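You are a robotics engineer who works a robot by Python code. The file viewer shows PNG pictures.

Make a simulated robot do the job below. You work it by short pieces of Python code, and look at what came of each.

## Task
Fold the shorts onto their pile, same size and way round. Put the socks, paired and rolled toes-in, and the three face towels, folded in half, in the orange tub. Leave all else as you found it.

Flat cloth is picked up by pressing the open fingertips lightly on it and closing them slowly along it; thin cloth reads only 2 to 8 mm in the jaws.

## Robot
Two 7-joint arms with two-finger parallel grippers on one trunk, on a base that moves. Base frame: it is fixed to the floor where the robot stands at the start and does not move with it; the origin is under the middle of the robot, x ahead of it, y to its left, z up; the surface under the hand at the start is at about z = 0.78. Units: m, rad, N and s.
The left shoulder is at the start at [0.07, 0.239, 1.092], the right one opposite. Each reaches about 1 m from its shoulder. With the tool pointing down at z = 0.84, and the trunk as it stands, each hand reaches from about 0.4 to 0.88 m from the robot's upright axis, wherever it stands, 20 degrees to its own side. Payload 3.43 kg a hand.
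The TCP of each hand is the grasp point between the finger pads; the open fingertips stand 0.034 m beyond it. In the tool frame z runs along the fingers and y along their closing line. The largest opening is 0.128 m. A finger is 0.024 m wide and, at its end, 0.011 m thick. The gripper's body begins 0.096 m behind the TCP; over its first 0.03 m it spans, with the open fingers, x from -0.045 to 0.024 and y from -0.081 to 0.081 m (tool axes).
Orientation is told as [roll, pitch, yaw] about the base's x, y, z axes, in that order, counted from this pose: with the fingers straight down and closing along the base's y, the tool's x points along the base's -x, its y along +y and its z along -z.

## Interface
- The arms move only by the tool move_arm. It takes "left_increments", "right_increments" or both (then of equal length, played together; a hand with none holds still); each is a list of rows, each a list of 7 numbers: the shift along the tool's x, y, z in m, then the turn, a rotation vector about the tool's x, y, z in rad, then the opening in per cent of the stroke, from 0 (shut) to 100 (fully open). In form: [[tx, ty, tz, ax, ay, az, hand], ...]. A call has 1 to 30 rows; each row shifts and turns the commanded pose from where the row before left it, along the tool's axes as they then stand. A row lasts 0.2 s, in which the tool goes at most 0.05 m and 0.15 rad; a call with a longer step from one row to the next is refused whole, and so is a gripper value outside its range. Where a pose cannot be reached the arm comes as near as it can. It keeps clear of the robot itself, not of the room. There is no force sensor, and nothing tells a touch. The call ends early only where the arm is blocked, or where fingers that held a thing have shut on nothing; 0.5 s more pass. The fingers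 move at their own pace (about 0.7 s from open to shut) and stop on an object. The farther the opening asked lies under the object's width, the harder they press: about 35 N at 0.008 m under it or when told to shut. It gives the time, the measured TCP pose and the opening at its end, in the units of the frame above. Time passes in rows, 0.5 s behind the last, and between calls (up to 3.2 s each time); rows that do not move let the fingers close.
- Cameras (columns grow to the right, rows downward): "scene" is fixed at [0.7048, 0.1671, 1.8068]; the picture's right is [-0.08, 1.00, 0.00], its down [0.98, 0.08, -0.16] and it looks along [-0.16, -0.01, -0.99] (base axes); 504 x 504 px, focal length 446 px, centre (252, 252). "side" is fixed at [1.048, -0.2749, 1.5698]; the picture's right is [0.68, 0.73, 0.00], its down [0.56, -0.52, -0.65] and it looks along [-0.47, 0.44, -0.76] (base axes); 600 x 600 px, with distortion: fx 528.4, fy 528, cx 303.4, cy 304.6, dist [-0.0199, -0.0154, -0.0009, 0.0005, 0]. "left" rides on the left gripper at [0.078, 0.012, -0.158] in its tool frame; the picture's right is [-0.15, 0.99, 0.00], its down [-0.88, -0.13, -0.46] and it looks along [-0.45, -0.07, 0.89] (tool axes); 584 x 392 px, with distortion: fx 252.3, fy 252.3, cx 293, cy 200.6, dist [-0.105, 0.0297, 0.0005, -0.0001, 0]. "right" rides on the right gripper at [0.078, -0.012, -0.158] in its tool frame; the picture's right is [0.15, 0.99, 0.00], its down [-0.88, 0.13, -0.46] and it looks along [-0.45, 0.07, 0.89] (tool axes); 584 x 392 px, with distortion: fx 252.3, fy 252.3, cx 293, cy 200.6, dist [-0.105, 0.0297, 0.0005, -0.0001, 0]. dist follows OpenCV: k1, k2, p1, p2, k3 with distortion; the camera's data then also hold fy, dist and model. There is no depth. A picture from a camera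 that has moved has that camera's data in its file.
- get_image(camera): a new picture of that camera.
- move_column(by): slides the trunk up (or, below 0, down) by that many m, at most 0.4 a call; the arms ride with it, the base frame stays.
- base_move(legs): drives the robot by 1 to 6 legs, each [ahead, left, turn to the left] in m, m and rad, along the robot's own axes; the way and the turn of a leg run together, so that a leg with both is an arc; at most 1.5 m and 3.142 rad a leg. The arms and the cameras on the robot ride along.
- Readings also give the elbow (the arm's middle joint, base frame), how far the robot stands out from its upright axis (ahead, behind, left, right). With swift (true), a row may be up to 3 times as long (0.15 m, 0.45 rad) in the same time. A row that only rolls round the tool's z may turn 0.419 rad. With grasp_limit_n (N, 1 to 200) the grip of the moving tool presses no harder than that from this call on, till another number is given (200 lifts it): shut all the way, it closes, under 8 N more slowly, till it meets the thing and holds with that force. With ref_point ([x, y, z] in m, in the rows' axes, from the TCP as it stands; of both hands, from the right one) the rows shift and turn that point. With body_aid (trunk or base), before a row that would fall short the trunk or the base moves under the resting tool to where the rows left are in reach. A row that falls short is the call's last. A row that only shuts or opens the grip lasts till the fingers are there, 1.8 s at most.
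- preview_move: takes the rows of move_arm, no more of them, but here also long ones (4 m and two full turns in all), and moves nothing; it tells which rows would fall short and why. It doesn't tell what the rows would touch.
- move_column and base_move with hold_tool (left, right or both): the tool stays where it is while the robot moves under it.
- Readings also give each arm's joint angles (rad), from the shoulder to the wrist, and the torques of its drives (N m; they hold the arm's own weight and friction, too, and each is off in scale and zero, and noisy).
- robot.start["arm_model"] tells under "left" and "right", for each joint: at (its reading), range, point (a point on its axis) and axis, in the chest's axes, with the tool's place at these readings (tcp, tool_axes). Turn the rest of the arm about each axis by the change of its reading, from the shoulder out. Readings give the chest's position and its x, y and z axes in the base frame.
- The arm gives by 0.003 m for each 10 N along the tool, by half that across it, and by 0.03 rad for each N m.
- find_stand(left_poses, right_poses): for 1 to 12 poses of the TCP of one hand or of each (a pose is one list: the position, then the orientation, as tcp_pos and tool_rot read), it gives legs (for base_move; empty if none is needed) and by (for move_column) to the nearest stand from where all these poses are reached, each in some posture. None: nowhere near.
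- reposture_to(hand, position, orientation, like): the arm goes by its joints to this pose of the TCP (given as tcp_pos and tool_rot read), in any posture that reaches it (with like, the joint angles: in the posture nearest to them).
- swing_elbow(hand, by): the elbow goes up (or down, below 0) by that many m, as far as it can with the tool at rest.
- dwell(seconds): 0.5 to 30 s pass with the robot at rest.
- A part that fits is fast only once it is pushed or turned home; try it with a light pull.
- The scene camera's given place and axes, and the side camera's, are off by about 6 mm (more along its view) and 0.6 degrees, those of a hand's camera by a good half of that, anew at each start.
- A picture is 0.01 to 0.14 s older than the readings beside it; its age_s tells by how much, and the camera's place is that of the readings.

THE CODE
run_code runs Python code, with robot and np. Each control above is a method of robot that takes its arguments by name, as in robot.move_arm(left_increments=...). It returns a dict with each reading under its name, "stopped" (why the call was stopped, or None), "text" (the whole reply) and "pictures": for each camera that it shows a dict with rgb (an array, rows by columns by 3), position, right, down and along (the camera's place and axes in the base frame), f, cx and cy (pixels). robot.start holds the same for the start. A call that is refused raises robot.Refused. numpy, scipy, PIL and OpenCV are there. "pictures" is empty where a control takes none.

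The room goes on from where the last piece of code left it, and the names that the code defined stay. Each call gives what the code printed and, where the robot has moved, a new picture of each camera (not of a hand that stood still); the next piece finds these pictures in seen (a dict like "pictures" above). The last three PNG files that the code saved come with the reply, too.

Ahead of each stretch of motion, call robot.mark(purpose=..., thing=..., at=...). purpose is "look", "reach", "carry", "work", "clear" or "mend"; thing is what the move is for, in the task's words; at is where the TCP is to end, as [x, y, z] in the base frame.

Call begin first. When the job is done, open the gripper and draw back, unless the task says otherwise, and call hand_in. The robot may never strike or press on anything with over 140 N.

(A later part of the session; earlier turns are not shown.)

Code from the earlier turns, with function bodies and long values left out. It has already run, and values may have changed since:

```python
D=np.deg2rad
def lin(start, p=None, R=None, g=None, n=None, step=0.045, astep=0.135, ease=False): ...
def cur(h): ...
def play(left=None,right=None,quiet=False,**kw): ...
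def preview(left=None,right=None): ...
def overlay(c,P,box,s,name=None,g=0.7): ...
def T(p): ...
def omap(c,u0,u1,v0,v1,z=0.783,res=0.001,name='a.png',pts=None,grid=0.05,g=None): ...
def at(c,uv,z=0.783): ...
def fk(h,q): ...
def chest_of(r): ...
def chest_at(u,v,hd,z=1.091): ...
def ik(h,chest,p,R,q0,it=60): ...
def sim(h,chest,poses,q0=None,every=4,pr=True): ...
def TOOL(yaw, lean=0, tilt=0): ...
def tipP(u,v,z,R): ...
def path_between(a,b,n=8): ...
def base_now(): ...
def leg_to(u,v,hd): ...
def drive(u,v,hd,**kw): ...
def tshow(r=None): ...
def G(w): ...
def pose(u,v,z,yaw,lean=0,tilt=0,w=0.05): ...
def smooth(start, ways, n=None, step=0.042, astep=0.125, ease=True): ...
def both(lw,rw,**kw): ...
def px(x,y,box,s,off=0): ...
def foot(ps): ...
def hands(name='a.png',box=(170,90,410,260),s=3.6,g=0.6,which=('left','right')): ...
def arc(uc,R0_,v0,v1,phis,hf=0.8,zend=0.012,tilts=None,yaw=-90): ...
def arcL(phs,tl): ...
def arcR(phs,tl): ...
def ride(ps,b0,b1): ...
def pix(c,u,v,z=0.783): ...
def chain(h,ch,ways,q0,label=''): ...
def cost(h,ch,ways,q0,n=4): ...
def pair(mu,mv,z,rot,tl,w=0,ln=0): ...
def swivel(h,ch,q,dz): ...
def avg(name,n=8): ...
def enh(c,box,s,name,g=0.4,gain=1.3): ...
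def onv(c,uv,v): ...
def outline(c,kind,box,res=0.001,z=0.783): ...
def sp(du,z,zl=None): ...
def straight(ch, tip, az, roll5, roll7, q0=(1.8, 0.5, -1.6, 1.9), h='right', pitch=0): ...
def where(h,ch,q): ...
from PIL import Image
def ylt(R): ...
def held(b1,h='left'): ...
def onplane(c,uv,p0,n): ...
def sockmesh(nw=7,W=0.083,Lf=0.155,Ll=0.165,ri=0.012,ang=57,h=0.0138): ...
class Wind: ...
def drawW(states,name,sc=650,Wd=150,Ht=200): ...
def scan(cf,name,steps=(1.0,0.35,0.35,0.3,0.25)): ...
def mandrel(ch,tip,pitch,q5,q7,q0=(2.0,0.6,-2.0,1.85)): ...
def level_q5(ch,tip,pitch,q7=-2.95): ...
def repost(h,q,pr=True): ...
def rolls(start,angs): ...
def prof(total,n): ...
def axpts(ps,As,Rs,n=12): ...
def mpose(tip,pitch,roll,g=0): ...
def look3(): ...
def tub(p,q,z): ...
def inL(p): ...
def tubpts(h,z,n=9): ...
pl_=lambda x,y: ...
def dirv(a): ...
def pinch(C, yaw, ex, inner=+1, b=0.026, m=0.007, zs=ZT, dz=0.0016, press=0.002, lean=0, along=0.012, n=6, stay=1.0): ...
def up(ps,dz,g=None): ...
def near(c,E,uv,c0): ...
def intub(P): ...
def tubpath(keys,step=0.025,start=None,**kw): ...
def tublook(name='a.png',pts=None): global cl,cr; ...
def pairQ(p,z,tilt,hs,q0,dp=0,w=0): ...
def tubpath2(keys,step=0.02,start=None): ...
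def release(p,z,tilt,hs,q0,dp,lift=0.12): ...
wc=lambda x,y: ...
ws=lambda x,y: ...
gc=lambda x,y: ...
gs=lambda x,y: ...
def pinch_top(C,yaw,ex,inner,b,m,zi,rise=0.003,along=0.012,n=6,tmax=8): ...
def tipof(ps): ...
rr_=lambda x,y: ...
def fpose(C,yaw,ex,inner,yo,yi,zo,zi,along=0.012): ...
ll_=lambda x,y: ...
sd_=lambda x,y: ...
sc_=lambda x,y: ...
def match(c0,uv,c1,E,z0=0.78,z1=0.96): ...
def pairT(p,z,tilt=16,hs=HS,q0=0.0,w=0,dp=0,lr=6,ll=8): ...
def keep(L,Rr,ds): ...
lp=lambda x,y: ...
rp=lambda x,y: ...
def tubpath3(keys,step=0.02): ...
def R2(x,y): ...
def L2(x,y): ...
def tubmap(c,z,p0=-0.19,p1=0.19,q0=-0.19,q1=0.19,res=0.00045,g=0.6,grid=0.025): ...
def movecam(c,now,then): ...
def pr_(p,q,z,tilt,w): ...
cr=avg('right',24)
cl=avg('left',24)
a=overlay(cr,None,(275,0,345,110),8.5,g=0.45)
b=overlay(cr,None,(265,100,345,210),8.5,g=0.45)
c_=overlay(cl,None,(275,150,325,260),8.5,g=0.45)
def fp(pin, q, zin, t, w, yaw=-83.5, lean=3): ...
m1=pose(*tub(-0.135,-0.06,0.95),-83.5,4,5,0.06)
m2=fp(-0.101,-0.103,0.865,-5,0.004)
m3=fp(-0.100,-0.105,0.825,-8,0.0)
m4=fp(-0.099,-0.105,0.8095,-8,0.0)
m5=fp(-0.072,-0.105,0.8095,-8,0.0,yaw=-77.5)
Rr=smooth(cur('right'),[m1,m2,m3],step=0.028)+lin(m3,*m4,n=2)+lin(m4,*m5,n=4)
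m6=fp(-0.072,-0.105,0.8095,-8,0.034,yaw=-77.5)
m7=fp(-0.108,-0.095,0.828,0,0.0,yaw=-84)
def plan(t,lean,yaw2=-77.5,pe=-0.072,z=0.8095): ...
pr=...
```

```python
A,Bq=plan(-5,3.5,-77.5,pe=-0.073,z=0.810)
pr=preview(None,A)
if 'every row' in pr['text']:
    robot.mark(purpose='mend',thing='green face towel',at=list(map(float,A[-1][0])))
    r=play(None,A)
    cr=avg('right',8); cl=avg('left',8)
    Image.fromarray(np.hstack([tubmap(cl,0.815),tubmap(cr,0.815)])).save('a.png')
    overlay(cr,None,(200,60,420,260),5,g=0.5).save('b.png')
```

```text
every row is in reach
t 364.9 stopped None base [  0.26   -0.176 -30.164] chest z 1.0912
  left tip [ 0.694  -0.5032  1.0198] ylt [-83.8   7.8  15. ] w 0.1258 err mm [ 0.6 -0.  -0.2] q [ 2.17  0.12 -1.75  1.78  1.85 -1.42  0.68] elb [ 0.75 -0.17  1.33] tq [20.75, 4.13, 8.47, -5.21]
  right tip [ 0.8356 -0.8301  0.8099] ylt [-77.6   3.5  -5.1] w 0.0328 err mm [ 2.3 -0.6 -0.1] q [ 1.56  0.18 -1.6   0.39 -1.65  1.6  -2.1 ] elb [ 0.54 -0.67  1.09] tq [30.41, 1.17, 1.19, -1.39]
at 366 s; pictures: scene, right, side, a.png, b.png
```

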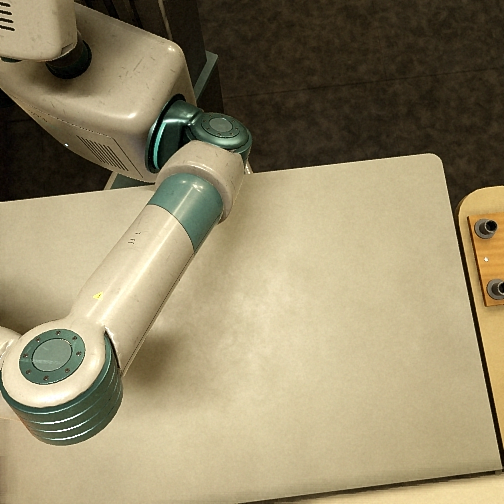

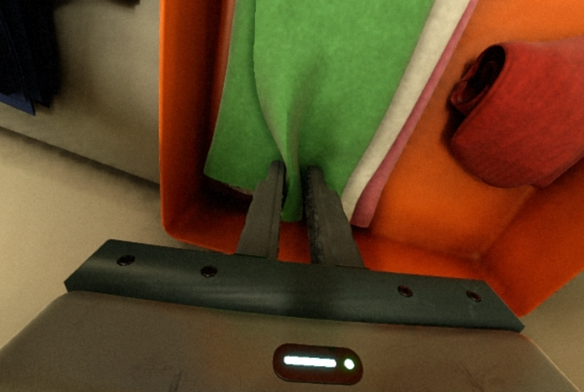

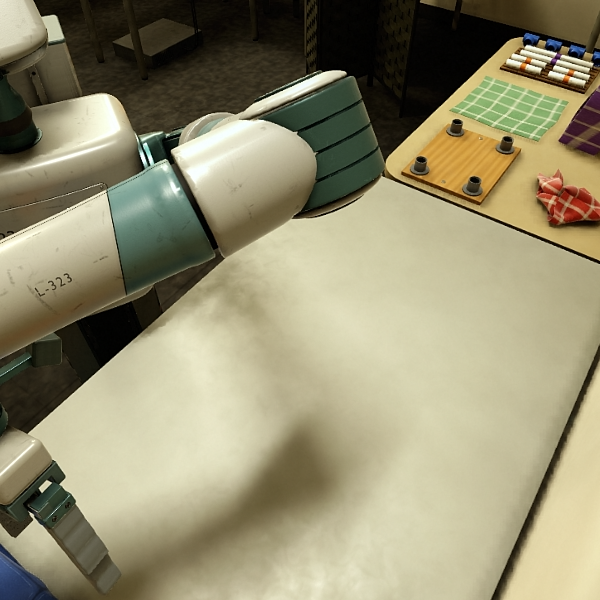

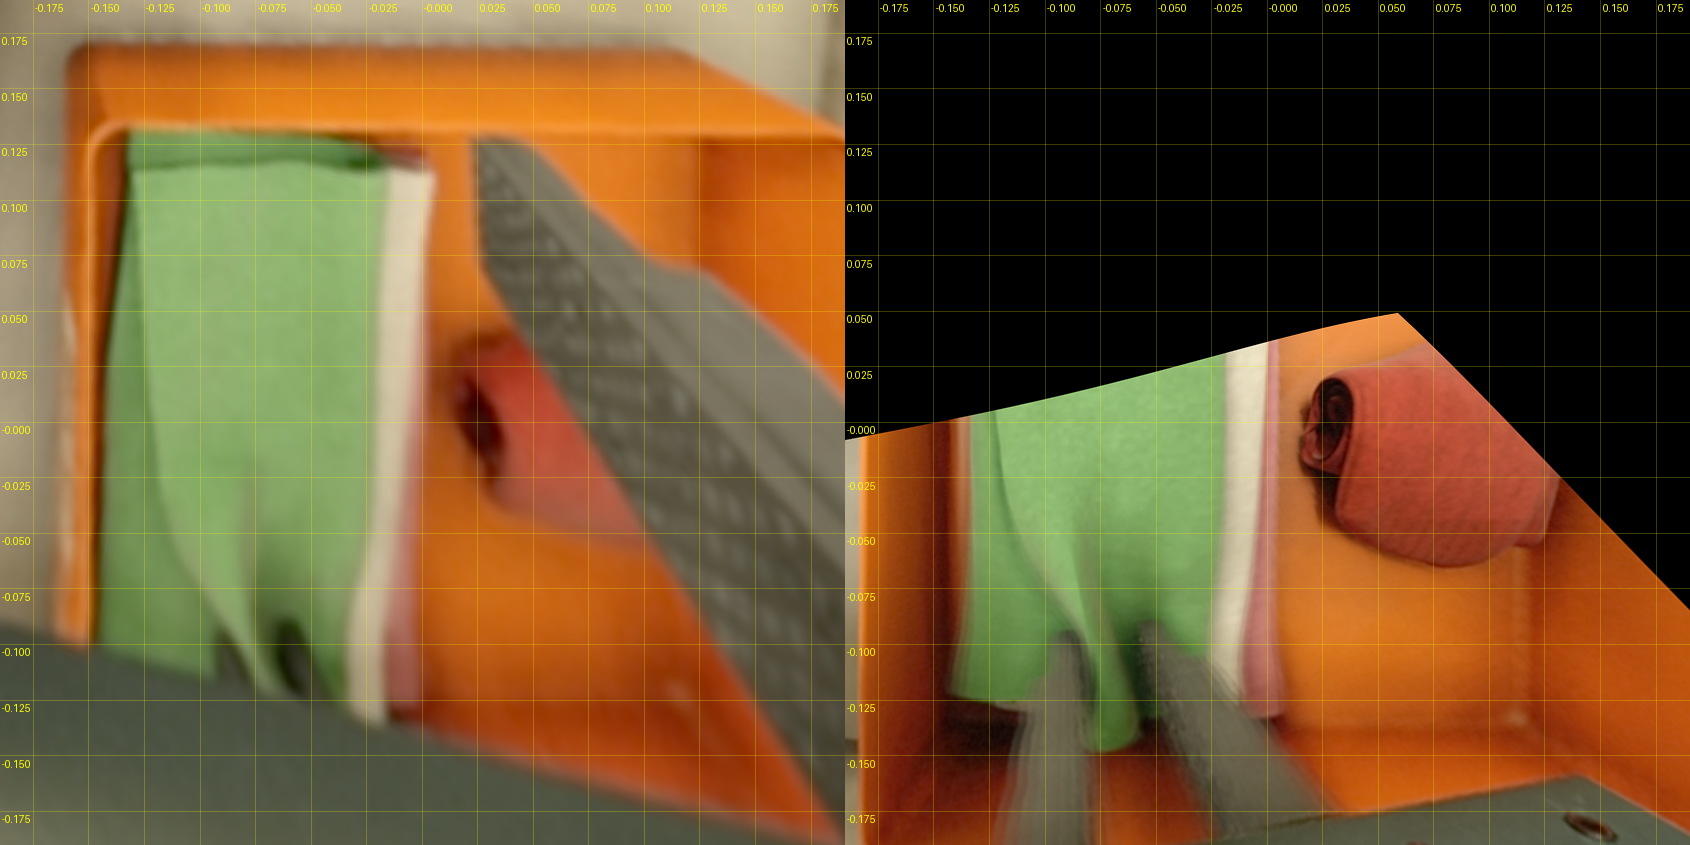

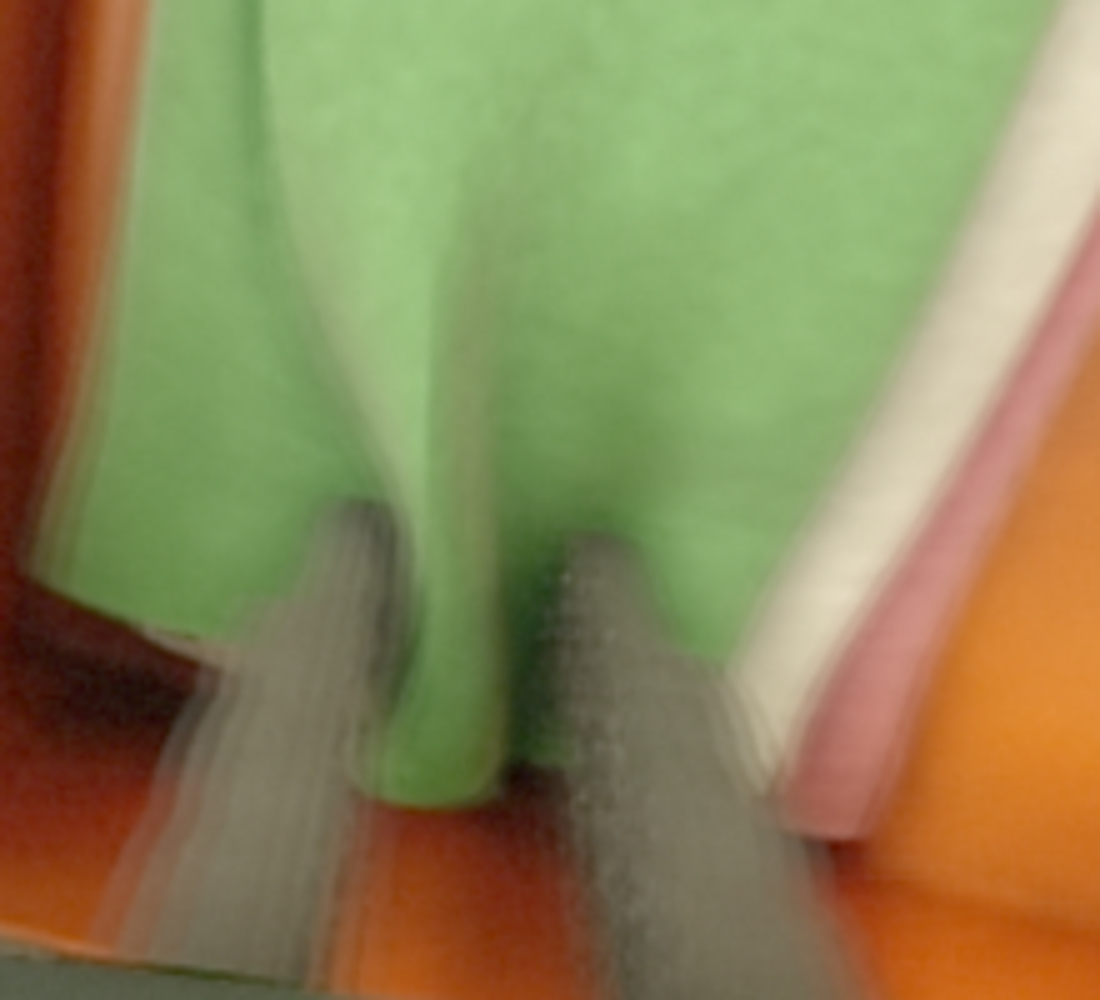

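```python
cr=avg('right',6); cl=avg('left',6)
rr=robot.get_image(camera='right'); print(rr['text'][:1500])
Image.fromarray(np.hstack([tubmap(cl,0.81),tubmap(cr,0.81)])).save('a.png')
overlay(cr,None,(180,40,420,260),4.5,g=0.5).save('b.png')
```

```text
taken
at 366 s; pictures: a.png, b.png
```

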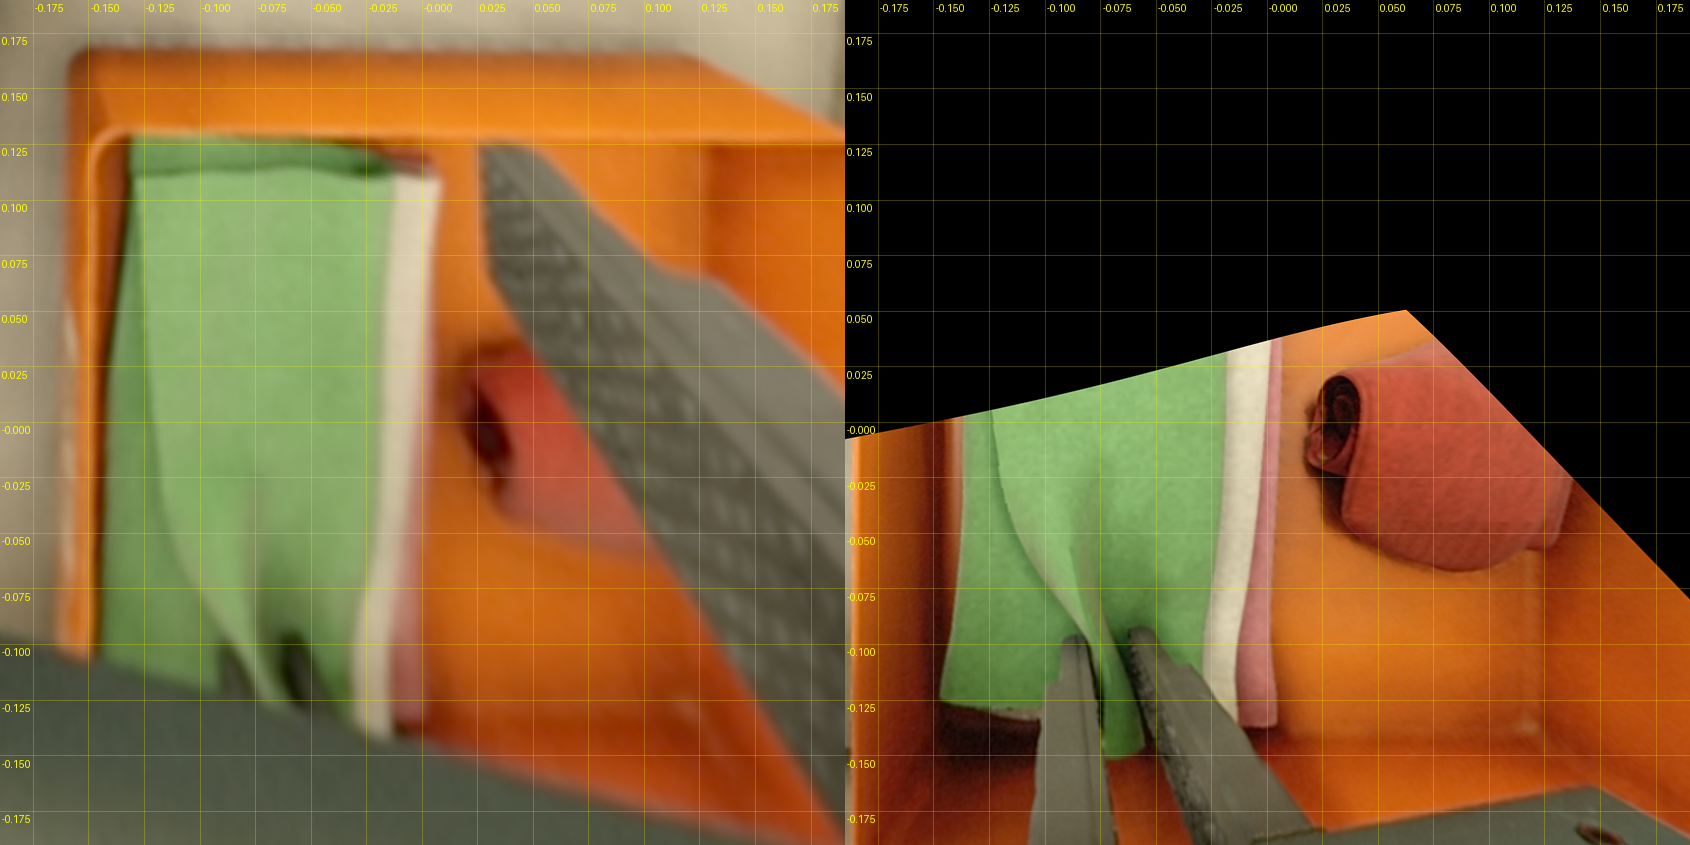

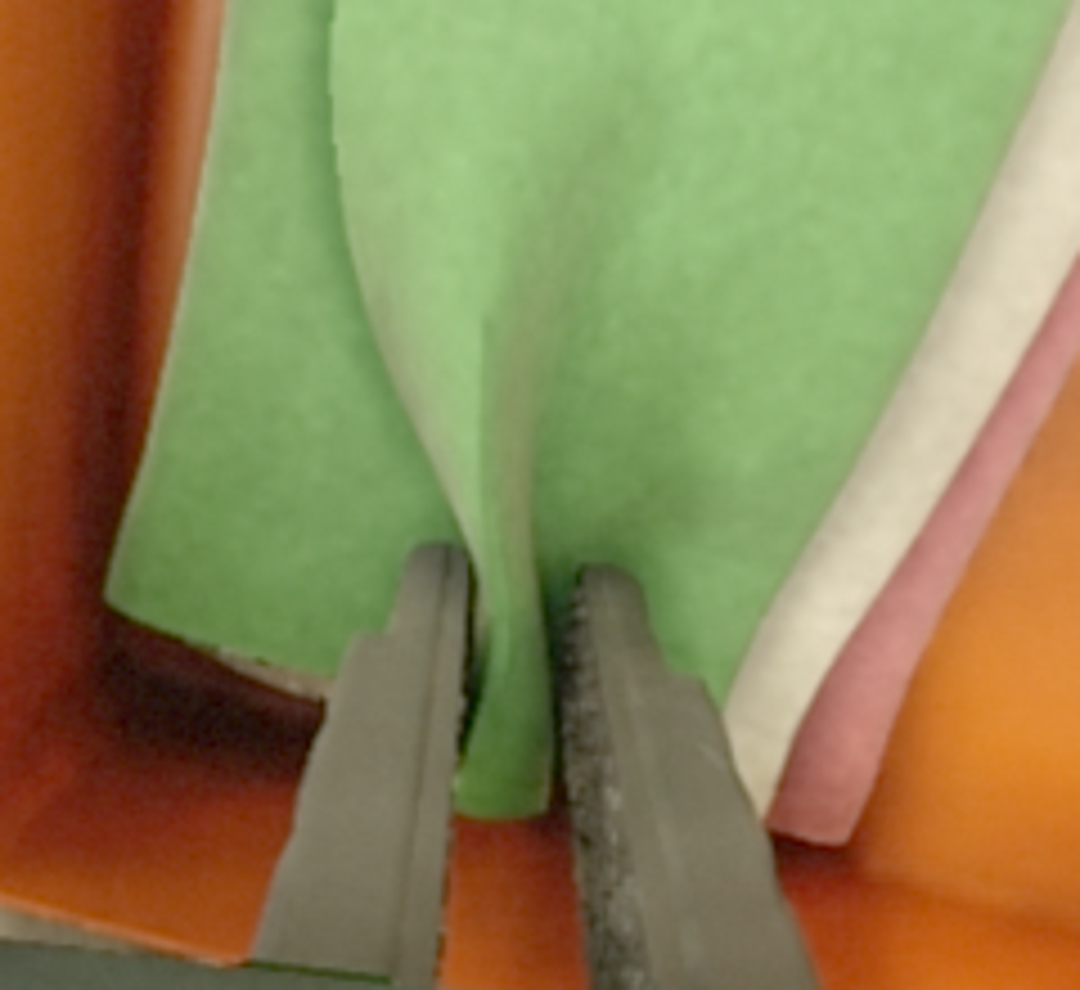

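```python
s0=cur('right')
n1=fp(-0.072,-0.105,0.8065,-2,0.0,yaw=-77.5,lean=3.5); n2=fp(-0.049,-0.104,0.8065,3,0.0,yaw=-75,lean=3.5)
A=[s0,s0]+lin(s0,*n1,n=2)+lin(n1,*n2,n=4)
pr=preview(None,A); print(pr['text'][:200])
if 'every row' in pr['text']:
    robot.mark(purpose='mend',thing='green face towel',at=list(map(float,A[-1][0])))
    r=play(None,A)
    cr=avg('right',6); cl=avg('left',6)
    Image.fromarray(np.hstack([tubmap(cl,0.81),tubmap(cr,0.81)])).save('a.png')
    overlay(cr,None,(180,20,420,260),4.2,g=0.5).save('b.png')
```

```text
every row is in reach
every row is in reach
t 367.7 stopped None base [  0.26   -0.176 -30.164] chest z 1.0912
  left tip [ 0.6934 -0.5035  1.0199] ylt [-83.8   7.8  15. ] w 0.1258 err mm [-0.1 -0.4 -0.1] q [ 2.17  0.12 -1.75  1.78  1.85 -1.42  0.69] elb [ 0.75 -0.17  1.33] tq [20.98, 3.97, 8.44, -5.11]
  right tip [ 0.8571 -0.826   0.8068] ylt [-75.1   3.4   2.7] w 0.0055 err mm [ 0.3 -0.3  0.3] q [ 1.55  0.27 -1.55  0.56 -1.62  1.49 -2.07] elb [ 0.52 -0.7   1.08] tq [29.64, 0.93, 3.23, 0.57]
at 368 s; pictures: scene, right, side, a.png, b.png
```

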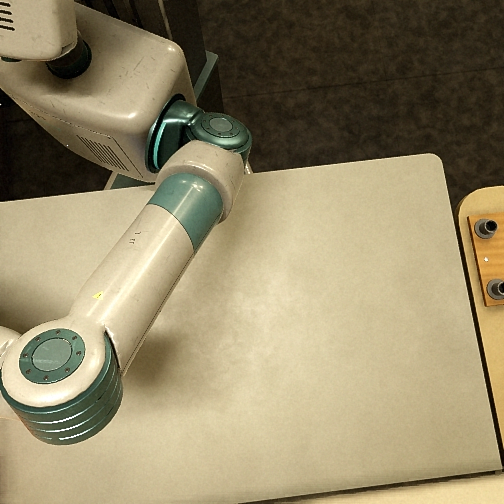

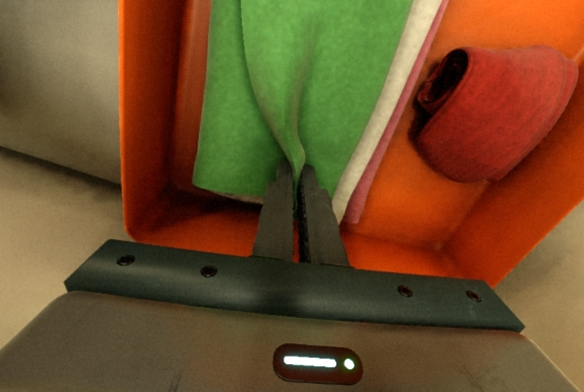

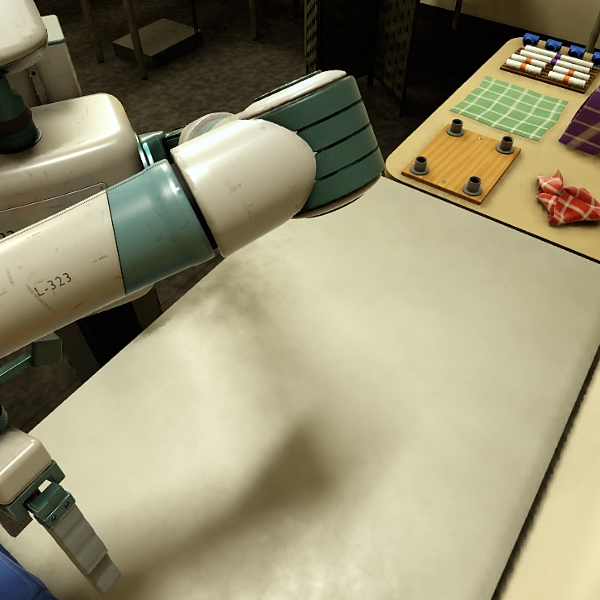

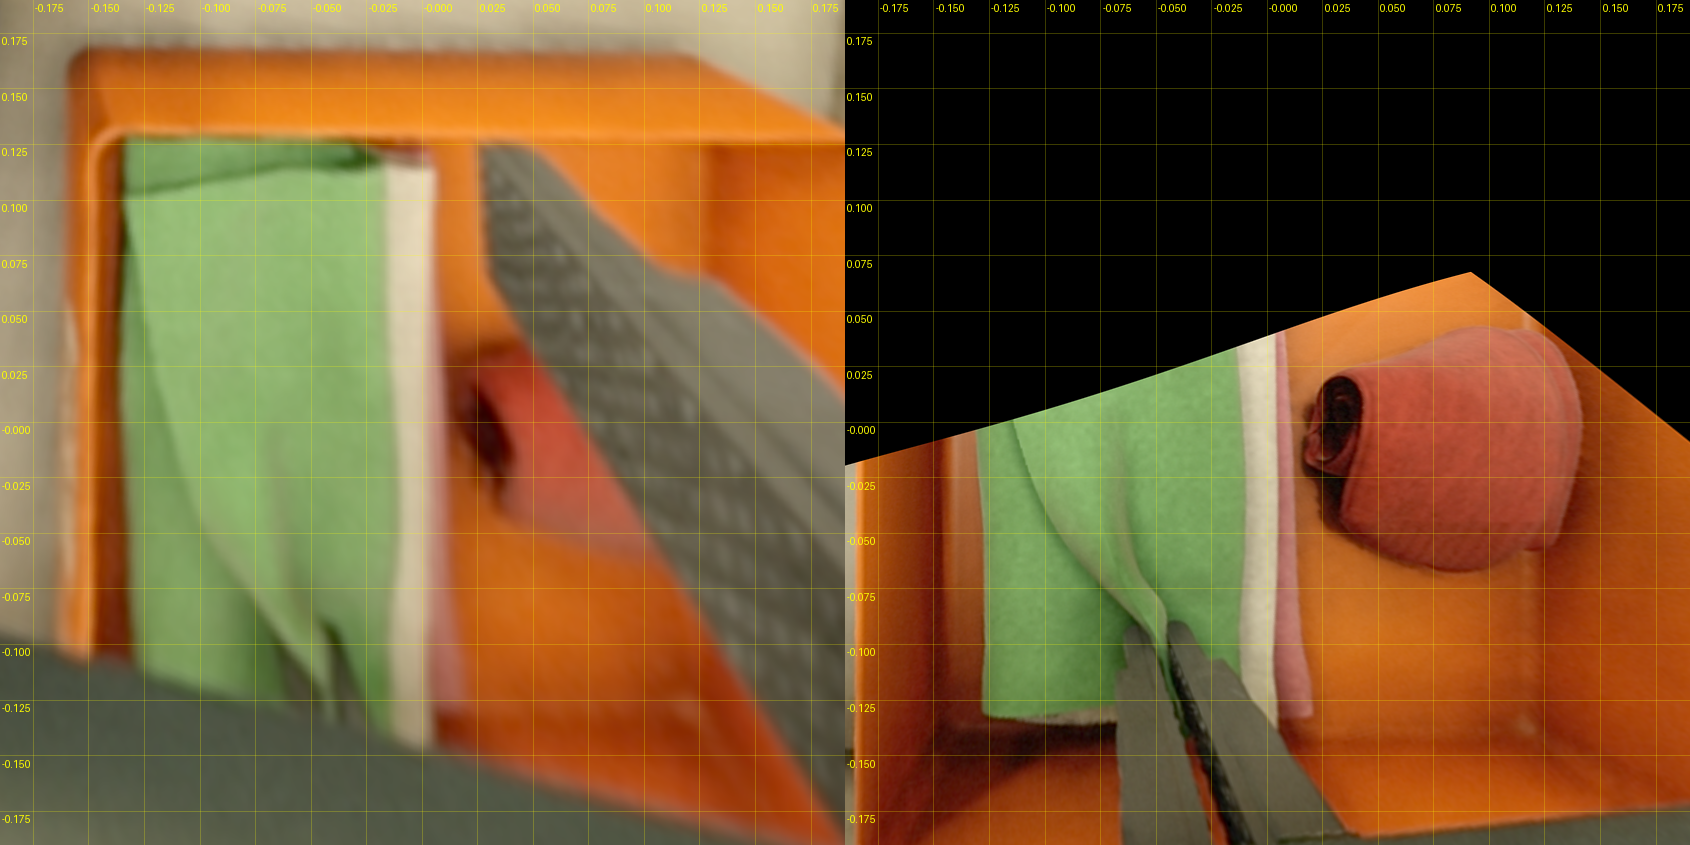

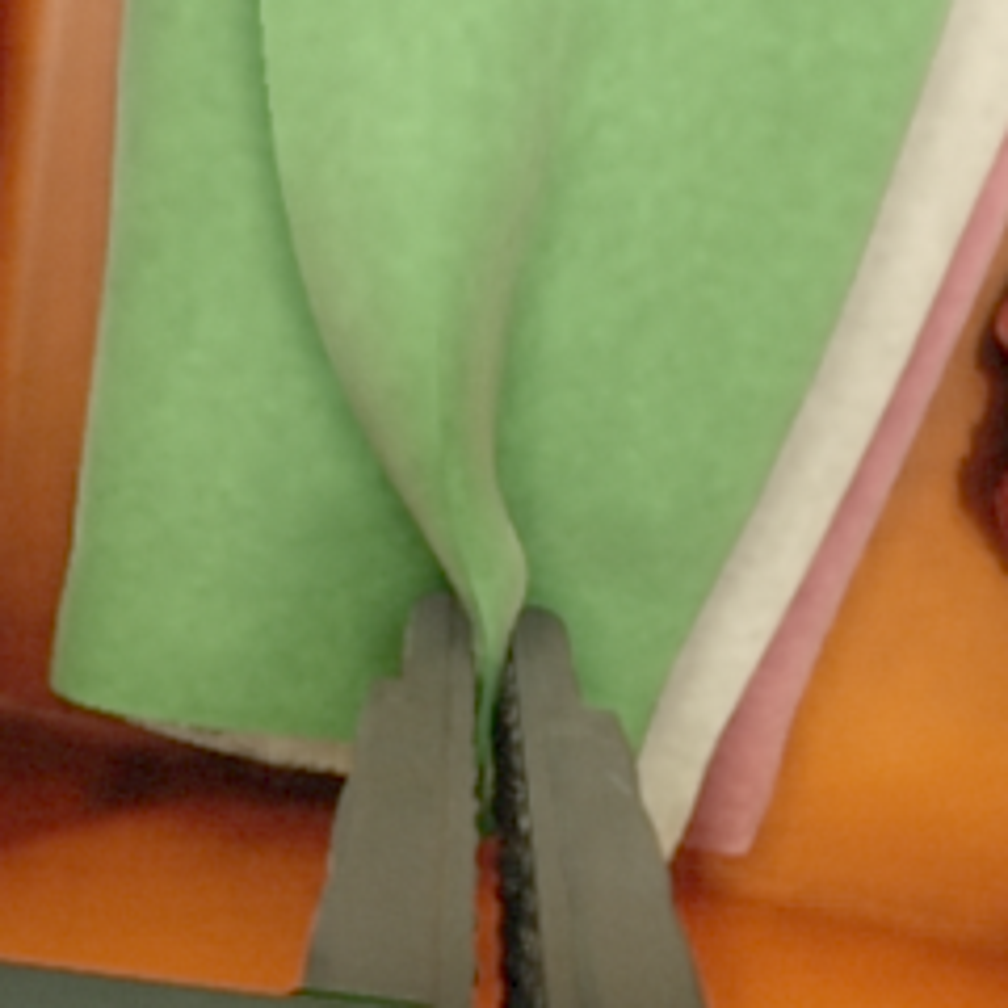

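```python
s0=cur('right')
k1=fp(-0.052,-0.102,0.820,5,0.0,yaw=-77,lean=3.5); k2=fp(-0.060,-0.094,0.833,8,0.0,yaw=-81,lean=3.5); k3=fp(-0.066,-0.090,0.838,10,0.0,yaw=-83.5,lean=3.5)
A=smooth(s0,[k1,k2,k3],n=6)
pr=preview(None,A); print(pr['text'][:200])
if 'every row' in pr['text']:
    r=play(None,A)
    cr=avg('right',6); cl=avg('left',6)
    Image.fromarray(np.hstack([tubmap(cl,0.815),tubmap(cr,0.815)])).save('a.png')
    overlay(cr,None,(180,0,420,240),4.2,g=0.5).save('b.png')
```

```text
every row is in reach
every row is in reach
t 369.4 stopped None base [  0.26   -0.176 -30.164] chest z 1.0912
  left tip [ 0.6934 -0.5038  1.0199] ylt [-83.8   7.8  15. ] w 0.1258 err mm [-0.1 -0.6 -0.1] q [ 2.17  0.12 -1.75  1.78  1.85 -1.42  0.68] elb [ 0.75 -0.17  1.33] tq [20.36, 4.4, 8.26, -5.09]
  right tip [ 0.8384 -0.8141  0.8375] ylt [-83.5   3.5  10.1] w 0.0055 err mm [-0.2 -0.3 -0.5] q [ 1.57  0.48 -1.52  1.   -1.64  1.43 -1.7 ] elb [ 0.45 -0.76  1.09] tq [28.65, 0.75, 5.76, 0.56]
at 369 s; pictures: scene, right, side, a.png, b.png
```

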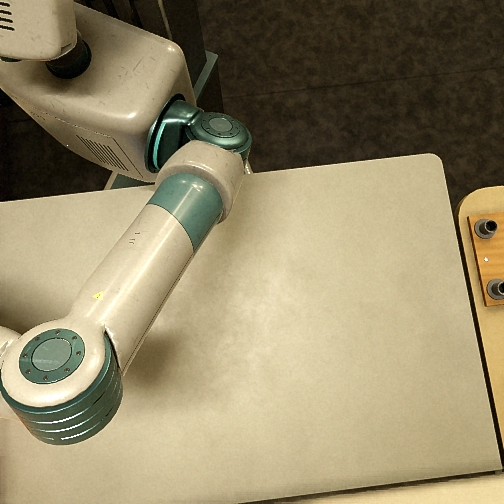

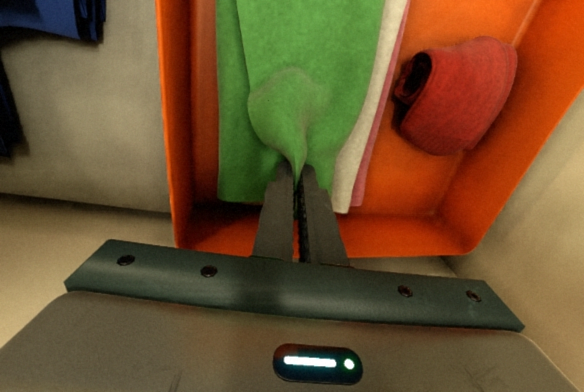

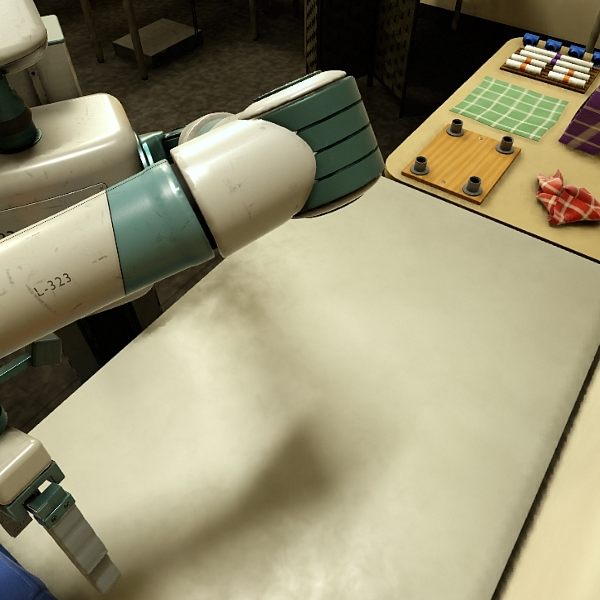

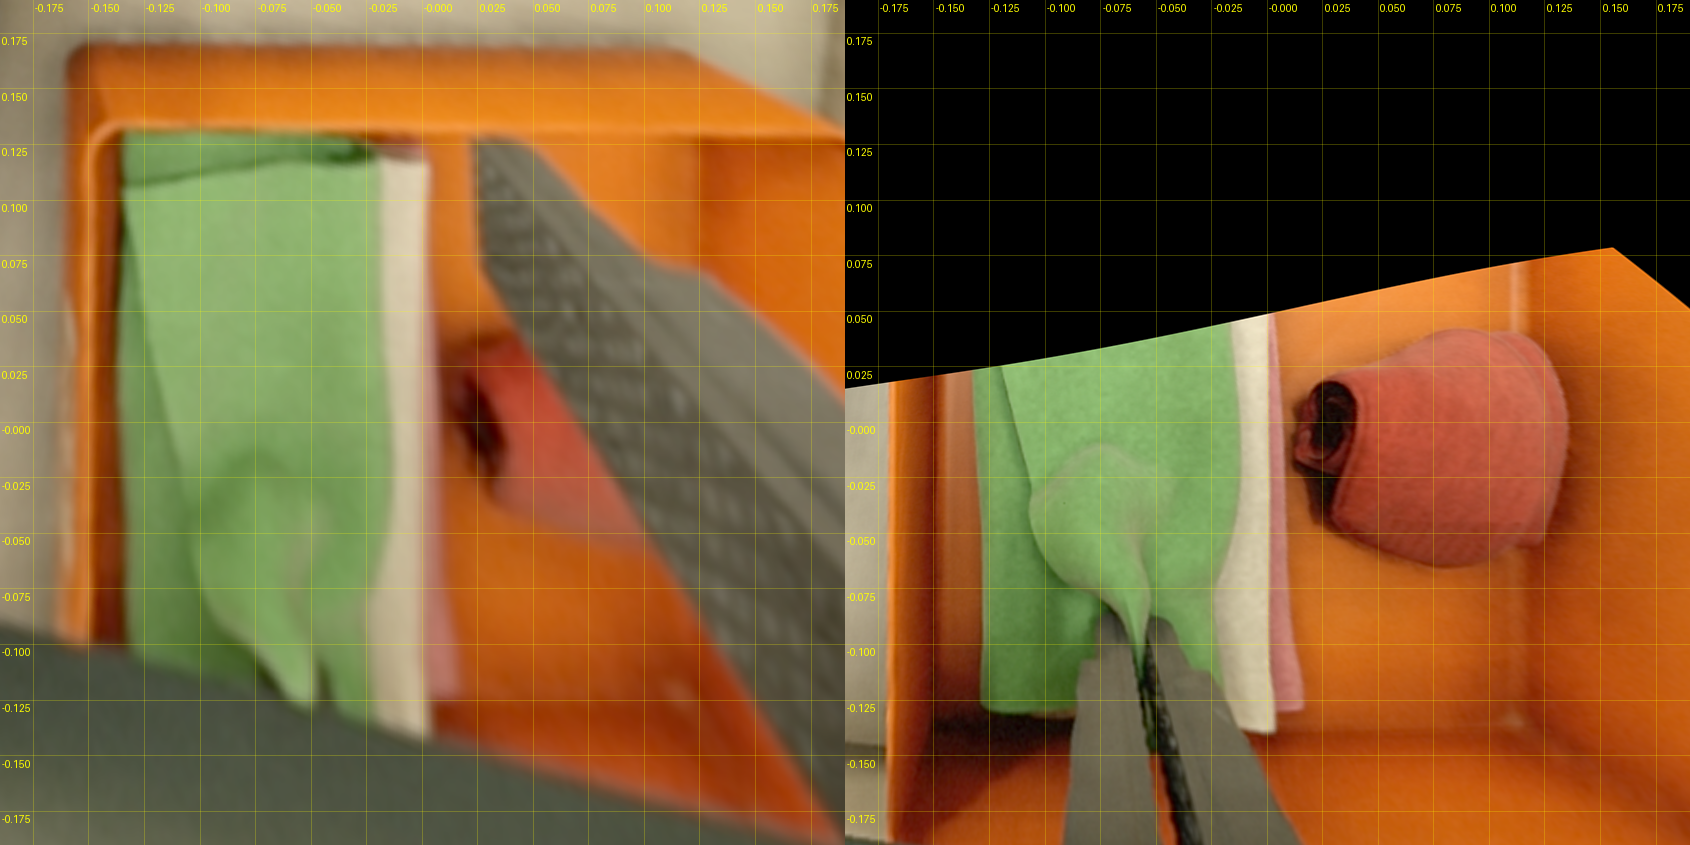

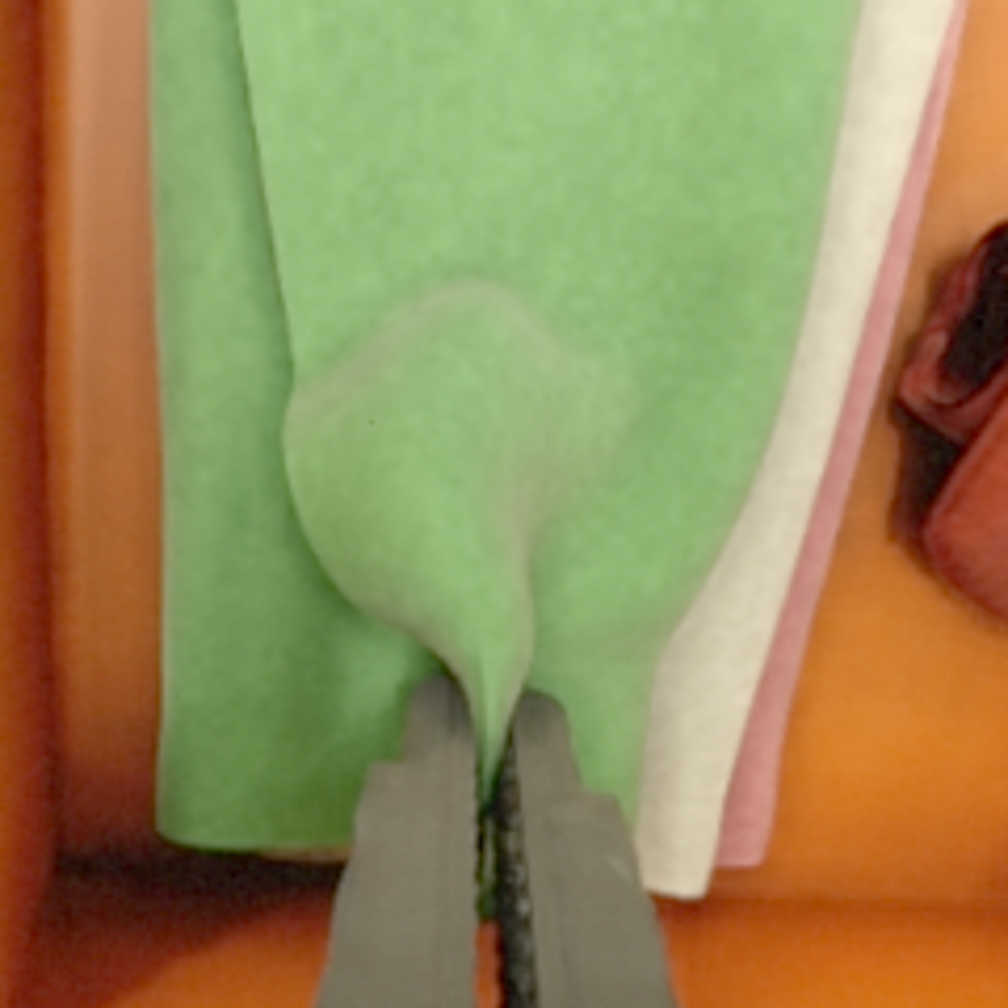

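```python
s0=cur('right')
k4=fp(-0.069,-0.108,0.840,7,0.0,yaw=-83.5,lean=3.5)
o=fp(-0.068,-0.108,0.841,2,0.050,yaw=-83.5,lean=3.5)
A=lin(s0,*k4,n=3)
seg=lin(k4,*o,n=4); seg=[(p_,R_,G(w_)) for (p_,R_,_),w_ in zip(seg,(0.022,0.036,0.05,0.05))]
u1=fp(-0.070,-0.106,0.875,4,0.050,yaw=-83.5,lean=3.5)
A+=seg+[o]+lin(o,*u1,n=3)
pr=preview(None,A); print(pr['text'][:200])
if 'every row' in pr['text']:
    r=play(None,A)
    cr=avg('right',6); cl=avg('left',6)
    Image.fromarray(np.hstack([tubmap(cl,0.815),tubmap(cr,0.815)])).save('a.png')
    overlay(cr,None,(180,0,420,240),4.2,g=0.5).save('b.png')
```

```text
every row is in reach
every row is in reach
t 372.0 stopped None base [  0.26   -0.176 -30.164] chest z 1.0912
  left tip [ 0.6932 -0.5037  1.02  ] ylt [-83.8   7.8  15. ] w 0.1258 err mm [-0.3 -0.6 -0. ] q [ 2.17  0.12 -1.75  1.78  1.85 -1.42  0.68] elb [ 0.75 -0.17  1.33] tq [20.29, 4.39, 8.42, -5.26]
  right tip [ 0.8115 -0.8339  0.8726] ylt [-83.5   3.3   4.1] w 0.0501 err mm [-0.2 -1.1 -0.6] q [ 1.63  0.47 -1.54  0.91 -1.61  1.57 -1.77] elb [ 0.46 -0.76  1.12] tq [29.44, 0.38, 5.68, -0.1]
at 372 s; pictures: scene, right, side, a.png, b.png
```

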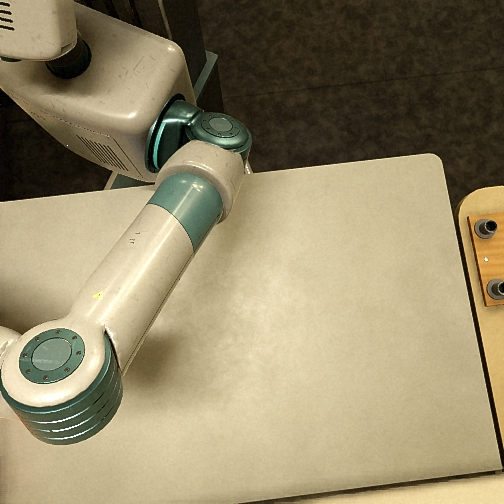

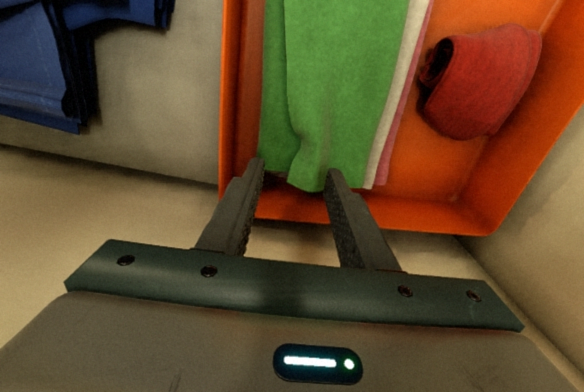

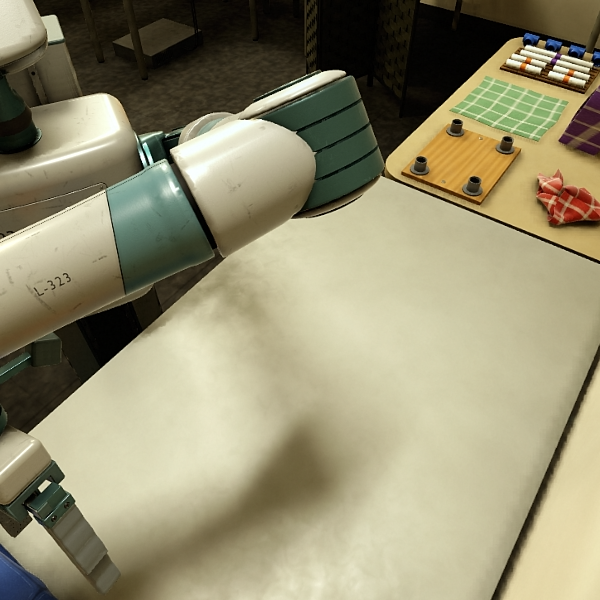

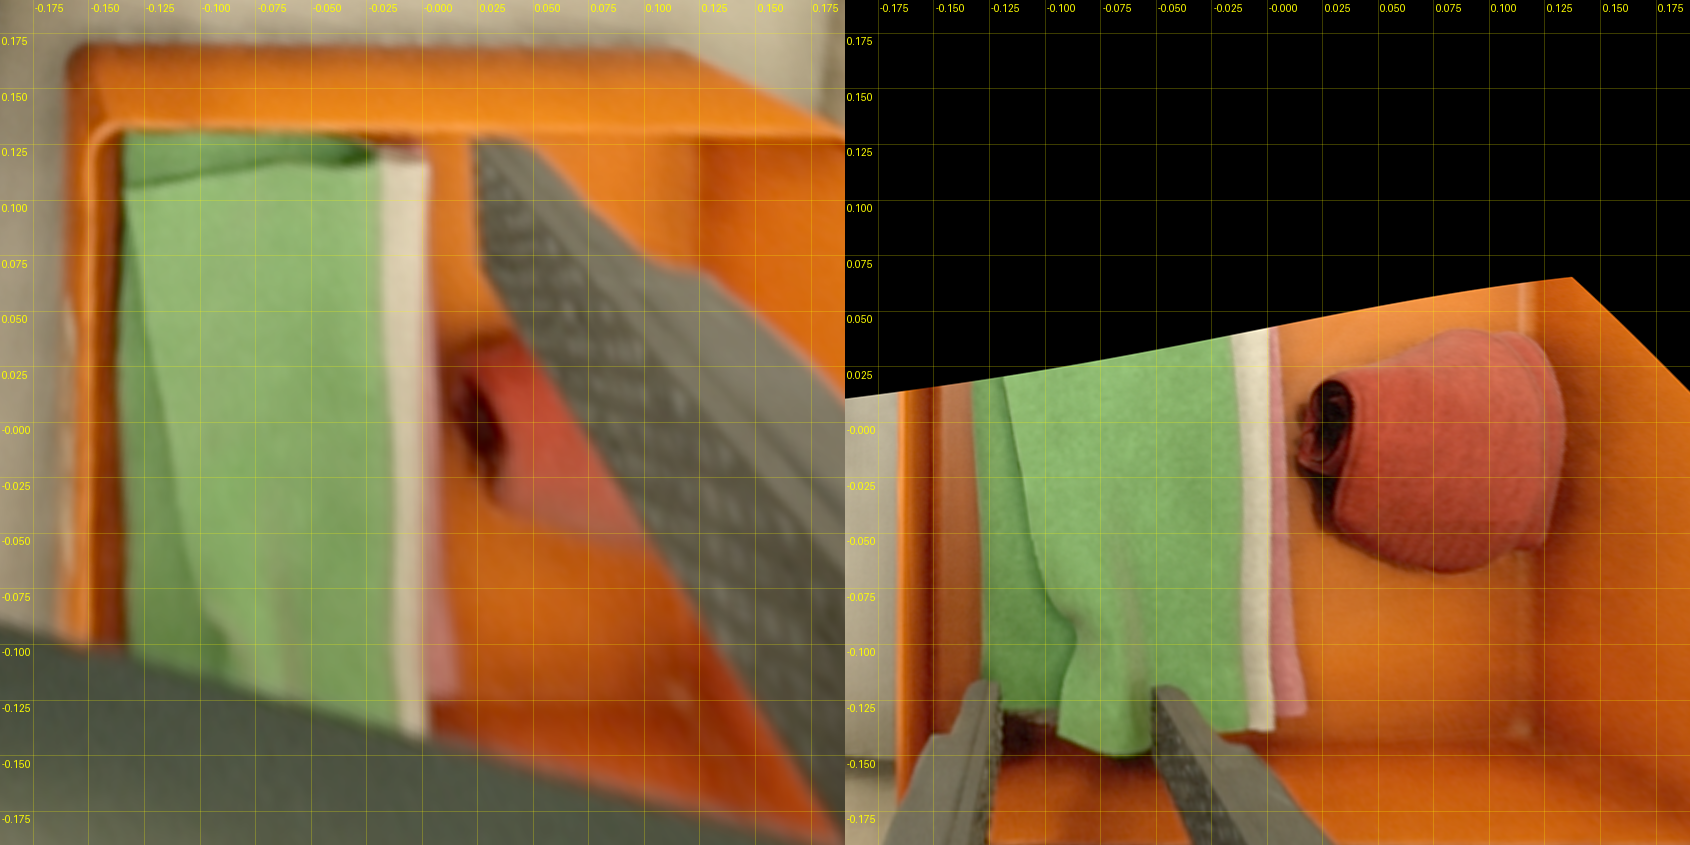

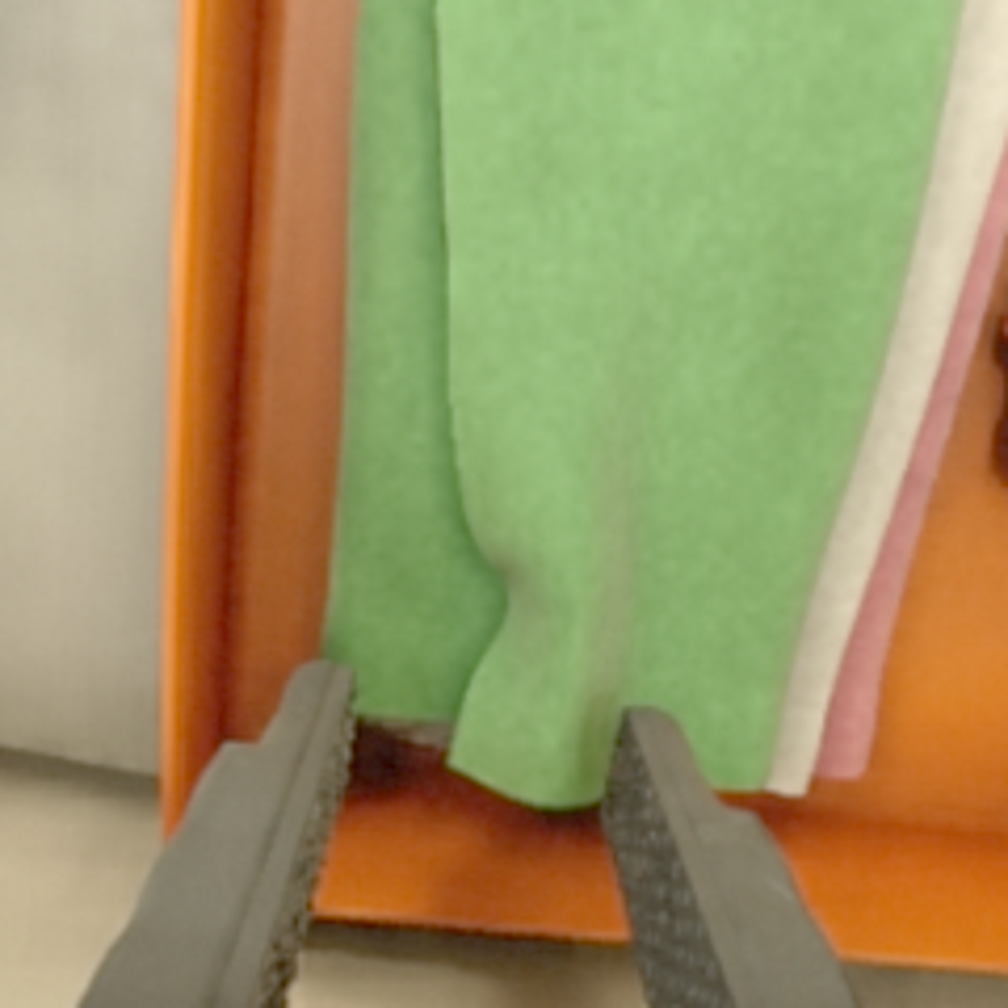

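```python
def fpl(p,qin,zin,t,w,yaw=6.5,lean=3):
    # left hand closing along q; pose from the inner (-q) finger's inner bottom edge; t>0 raises the outer finger
    d=D(yaw-6.5); h=w/2*np.cos(D(t))
    return pose(*tub(p-h*np.sin(d),qin+h*np.cos(d),zin+w/2*np.sin(D(t))),yaw,lean,t,w)
def trial(tl,ll,lr,yl=6.5,tr_=-4):
    hl=fpl(-0.113,0.090,0.87,tl,0.030,yl,ll); ml=pose(*tub(-0.14,0.17,0.96),-35,6,8,0.05)
    L=smooth(cur('left'),[ml,hl],n=15)
    hr=fp(-0.074,-0.118,0.855,tr_+2,0.032,yaw=-80,lean=lr)
    Rr=lin(cur('right'),*hr,n=5); Rr=[cur('right')]*10+Rr
    dl=fpl(-0.113,0.090,0.81,tl,0.030,yl,ll); dr=fp(-0.072,-0.118,0.8085,tr_,0.032,yaw=-80,lean=lr)
    cl_=fpl(-0.113,0.090,0.81,tl,0.003,yl,ll); cr_=fp(-0.072,-0.118,0.8085,tr_+2,0.003,yaw=-80,lean=lr)
    el=fpl(-0.113,0.110,0.82,tl,0.003,yl,ll); er=fp(-0.108,-0.103,0.82,3,0.003,yaw=-84,lean=lr)
    L2_=lin(hl,*dl,n=3)+lin(dl,*cl_,n=3)+lin(cl_,*el,n=3); R2_=lin(hr,*dr,n=3)+lin(dr,*cr_,n=3)+lin(cr_,*er,n=3)
    return L,Rr,L2_,R2_
for a in [(5,3,2),(3,3,0),(5,8,0),(0,3,0)]:
    L,Rr,L2_,R2_=trial(*a); pr=preview(L+L2_,Rr+R2_); print(a,pr['text'][:420]); print()
```

```text
every row is in reach
(5, 3, 2) every row is in reach

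right hand would fall short: row 19 (row 19: the arm is stretched; short by 0.006 m and 0.017 rad; another posture of the arm reaches the last pose; with body_aid the robot looks for a place from which the rows are in reach)
(3, 3, 0) right hand would fall short: row 19 (row 19: the arm is stretched; short by 0.006 m and 0.017 rad; another posture of the arm reaches the last pose; with body_aid the robot looks for a place from which the rows are in reach)

right hand would fall short: row 19 (row 19: the arm is stretched; short by 0.006 m and 0.017 rad; another posture of the arm reaches the last pose; with body_aid the robot looks for a place from which the rows are in reach)
(5, 8, 0) right hand would fall short: row 19 (row 19: the arm is stretched; short by 0.006 m and 0.017 rad; another posture of the arm reaches the last pose; with body_aid the robot looks for a place from which the rows are in reach)

right hand would fall short: row 19 (row 19: the arm is stretched; short by 0.006 m and 0.017 rad; another posture of the arm reaches the last pose; with body_aid the robot looks for a place from which the rows are in reach)
(0, 3, 0) right hand would fall short: row 19 (row 19: the arm is stretched; short by 0.006 m and 0.017 rad; another posture of the arm reaches the last pose; with body_aid the robot looks for a place from which the rows are in reach)
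at 372 s; pictures: scene, side
```

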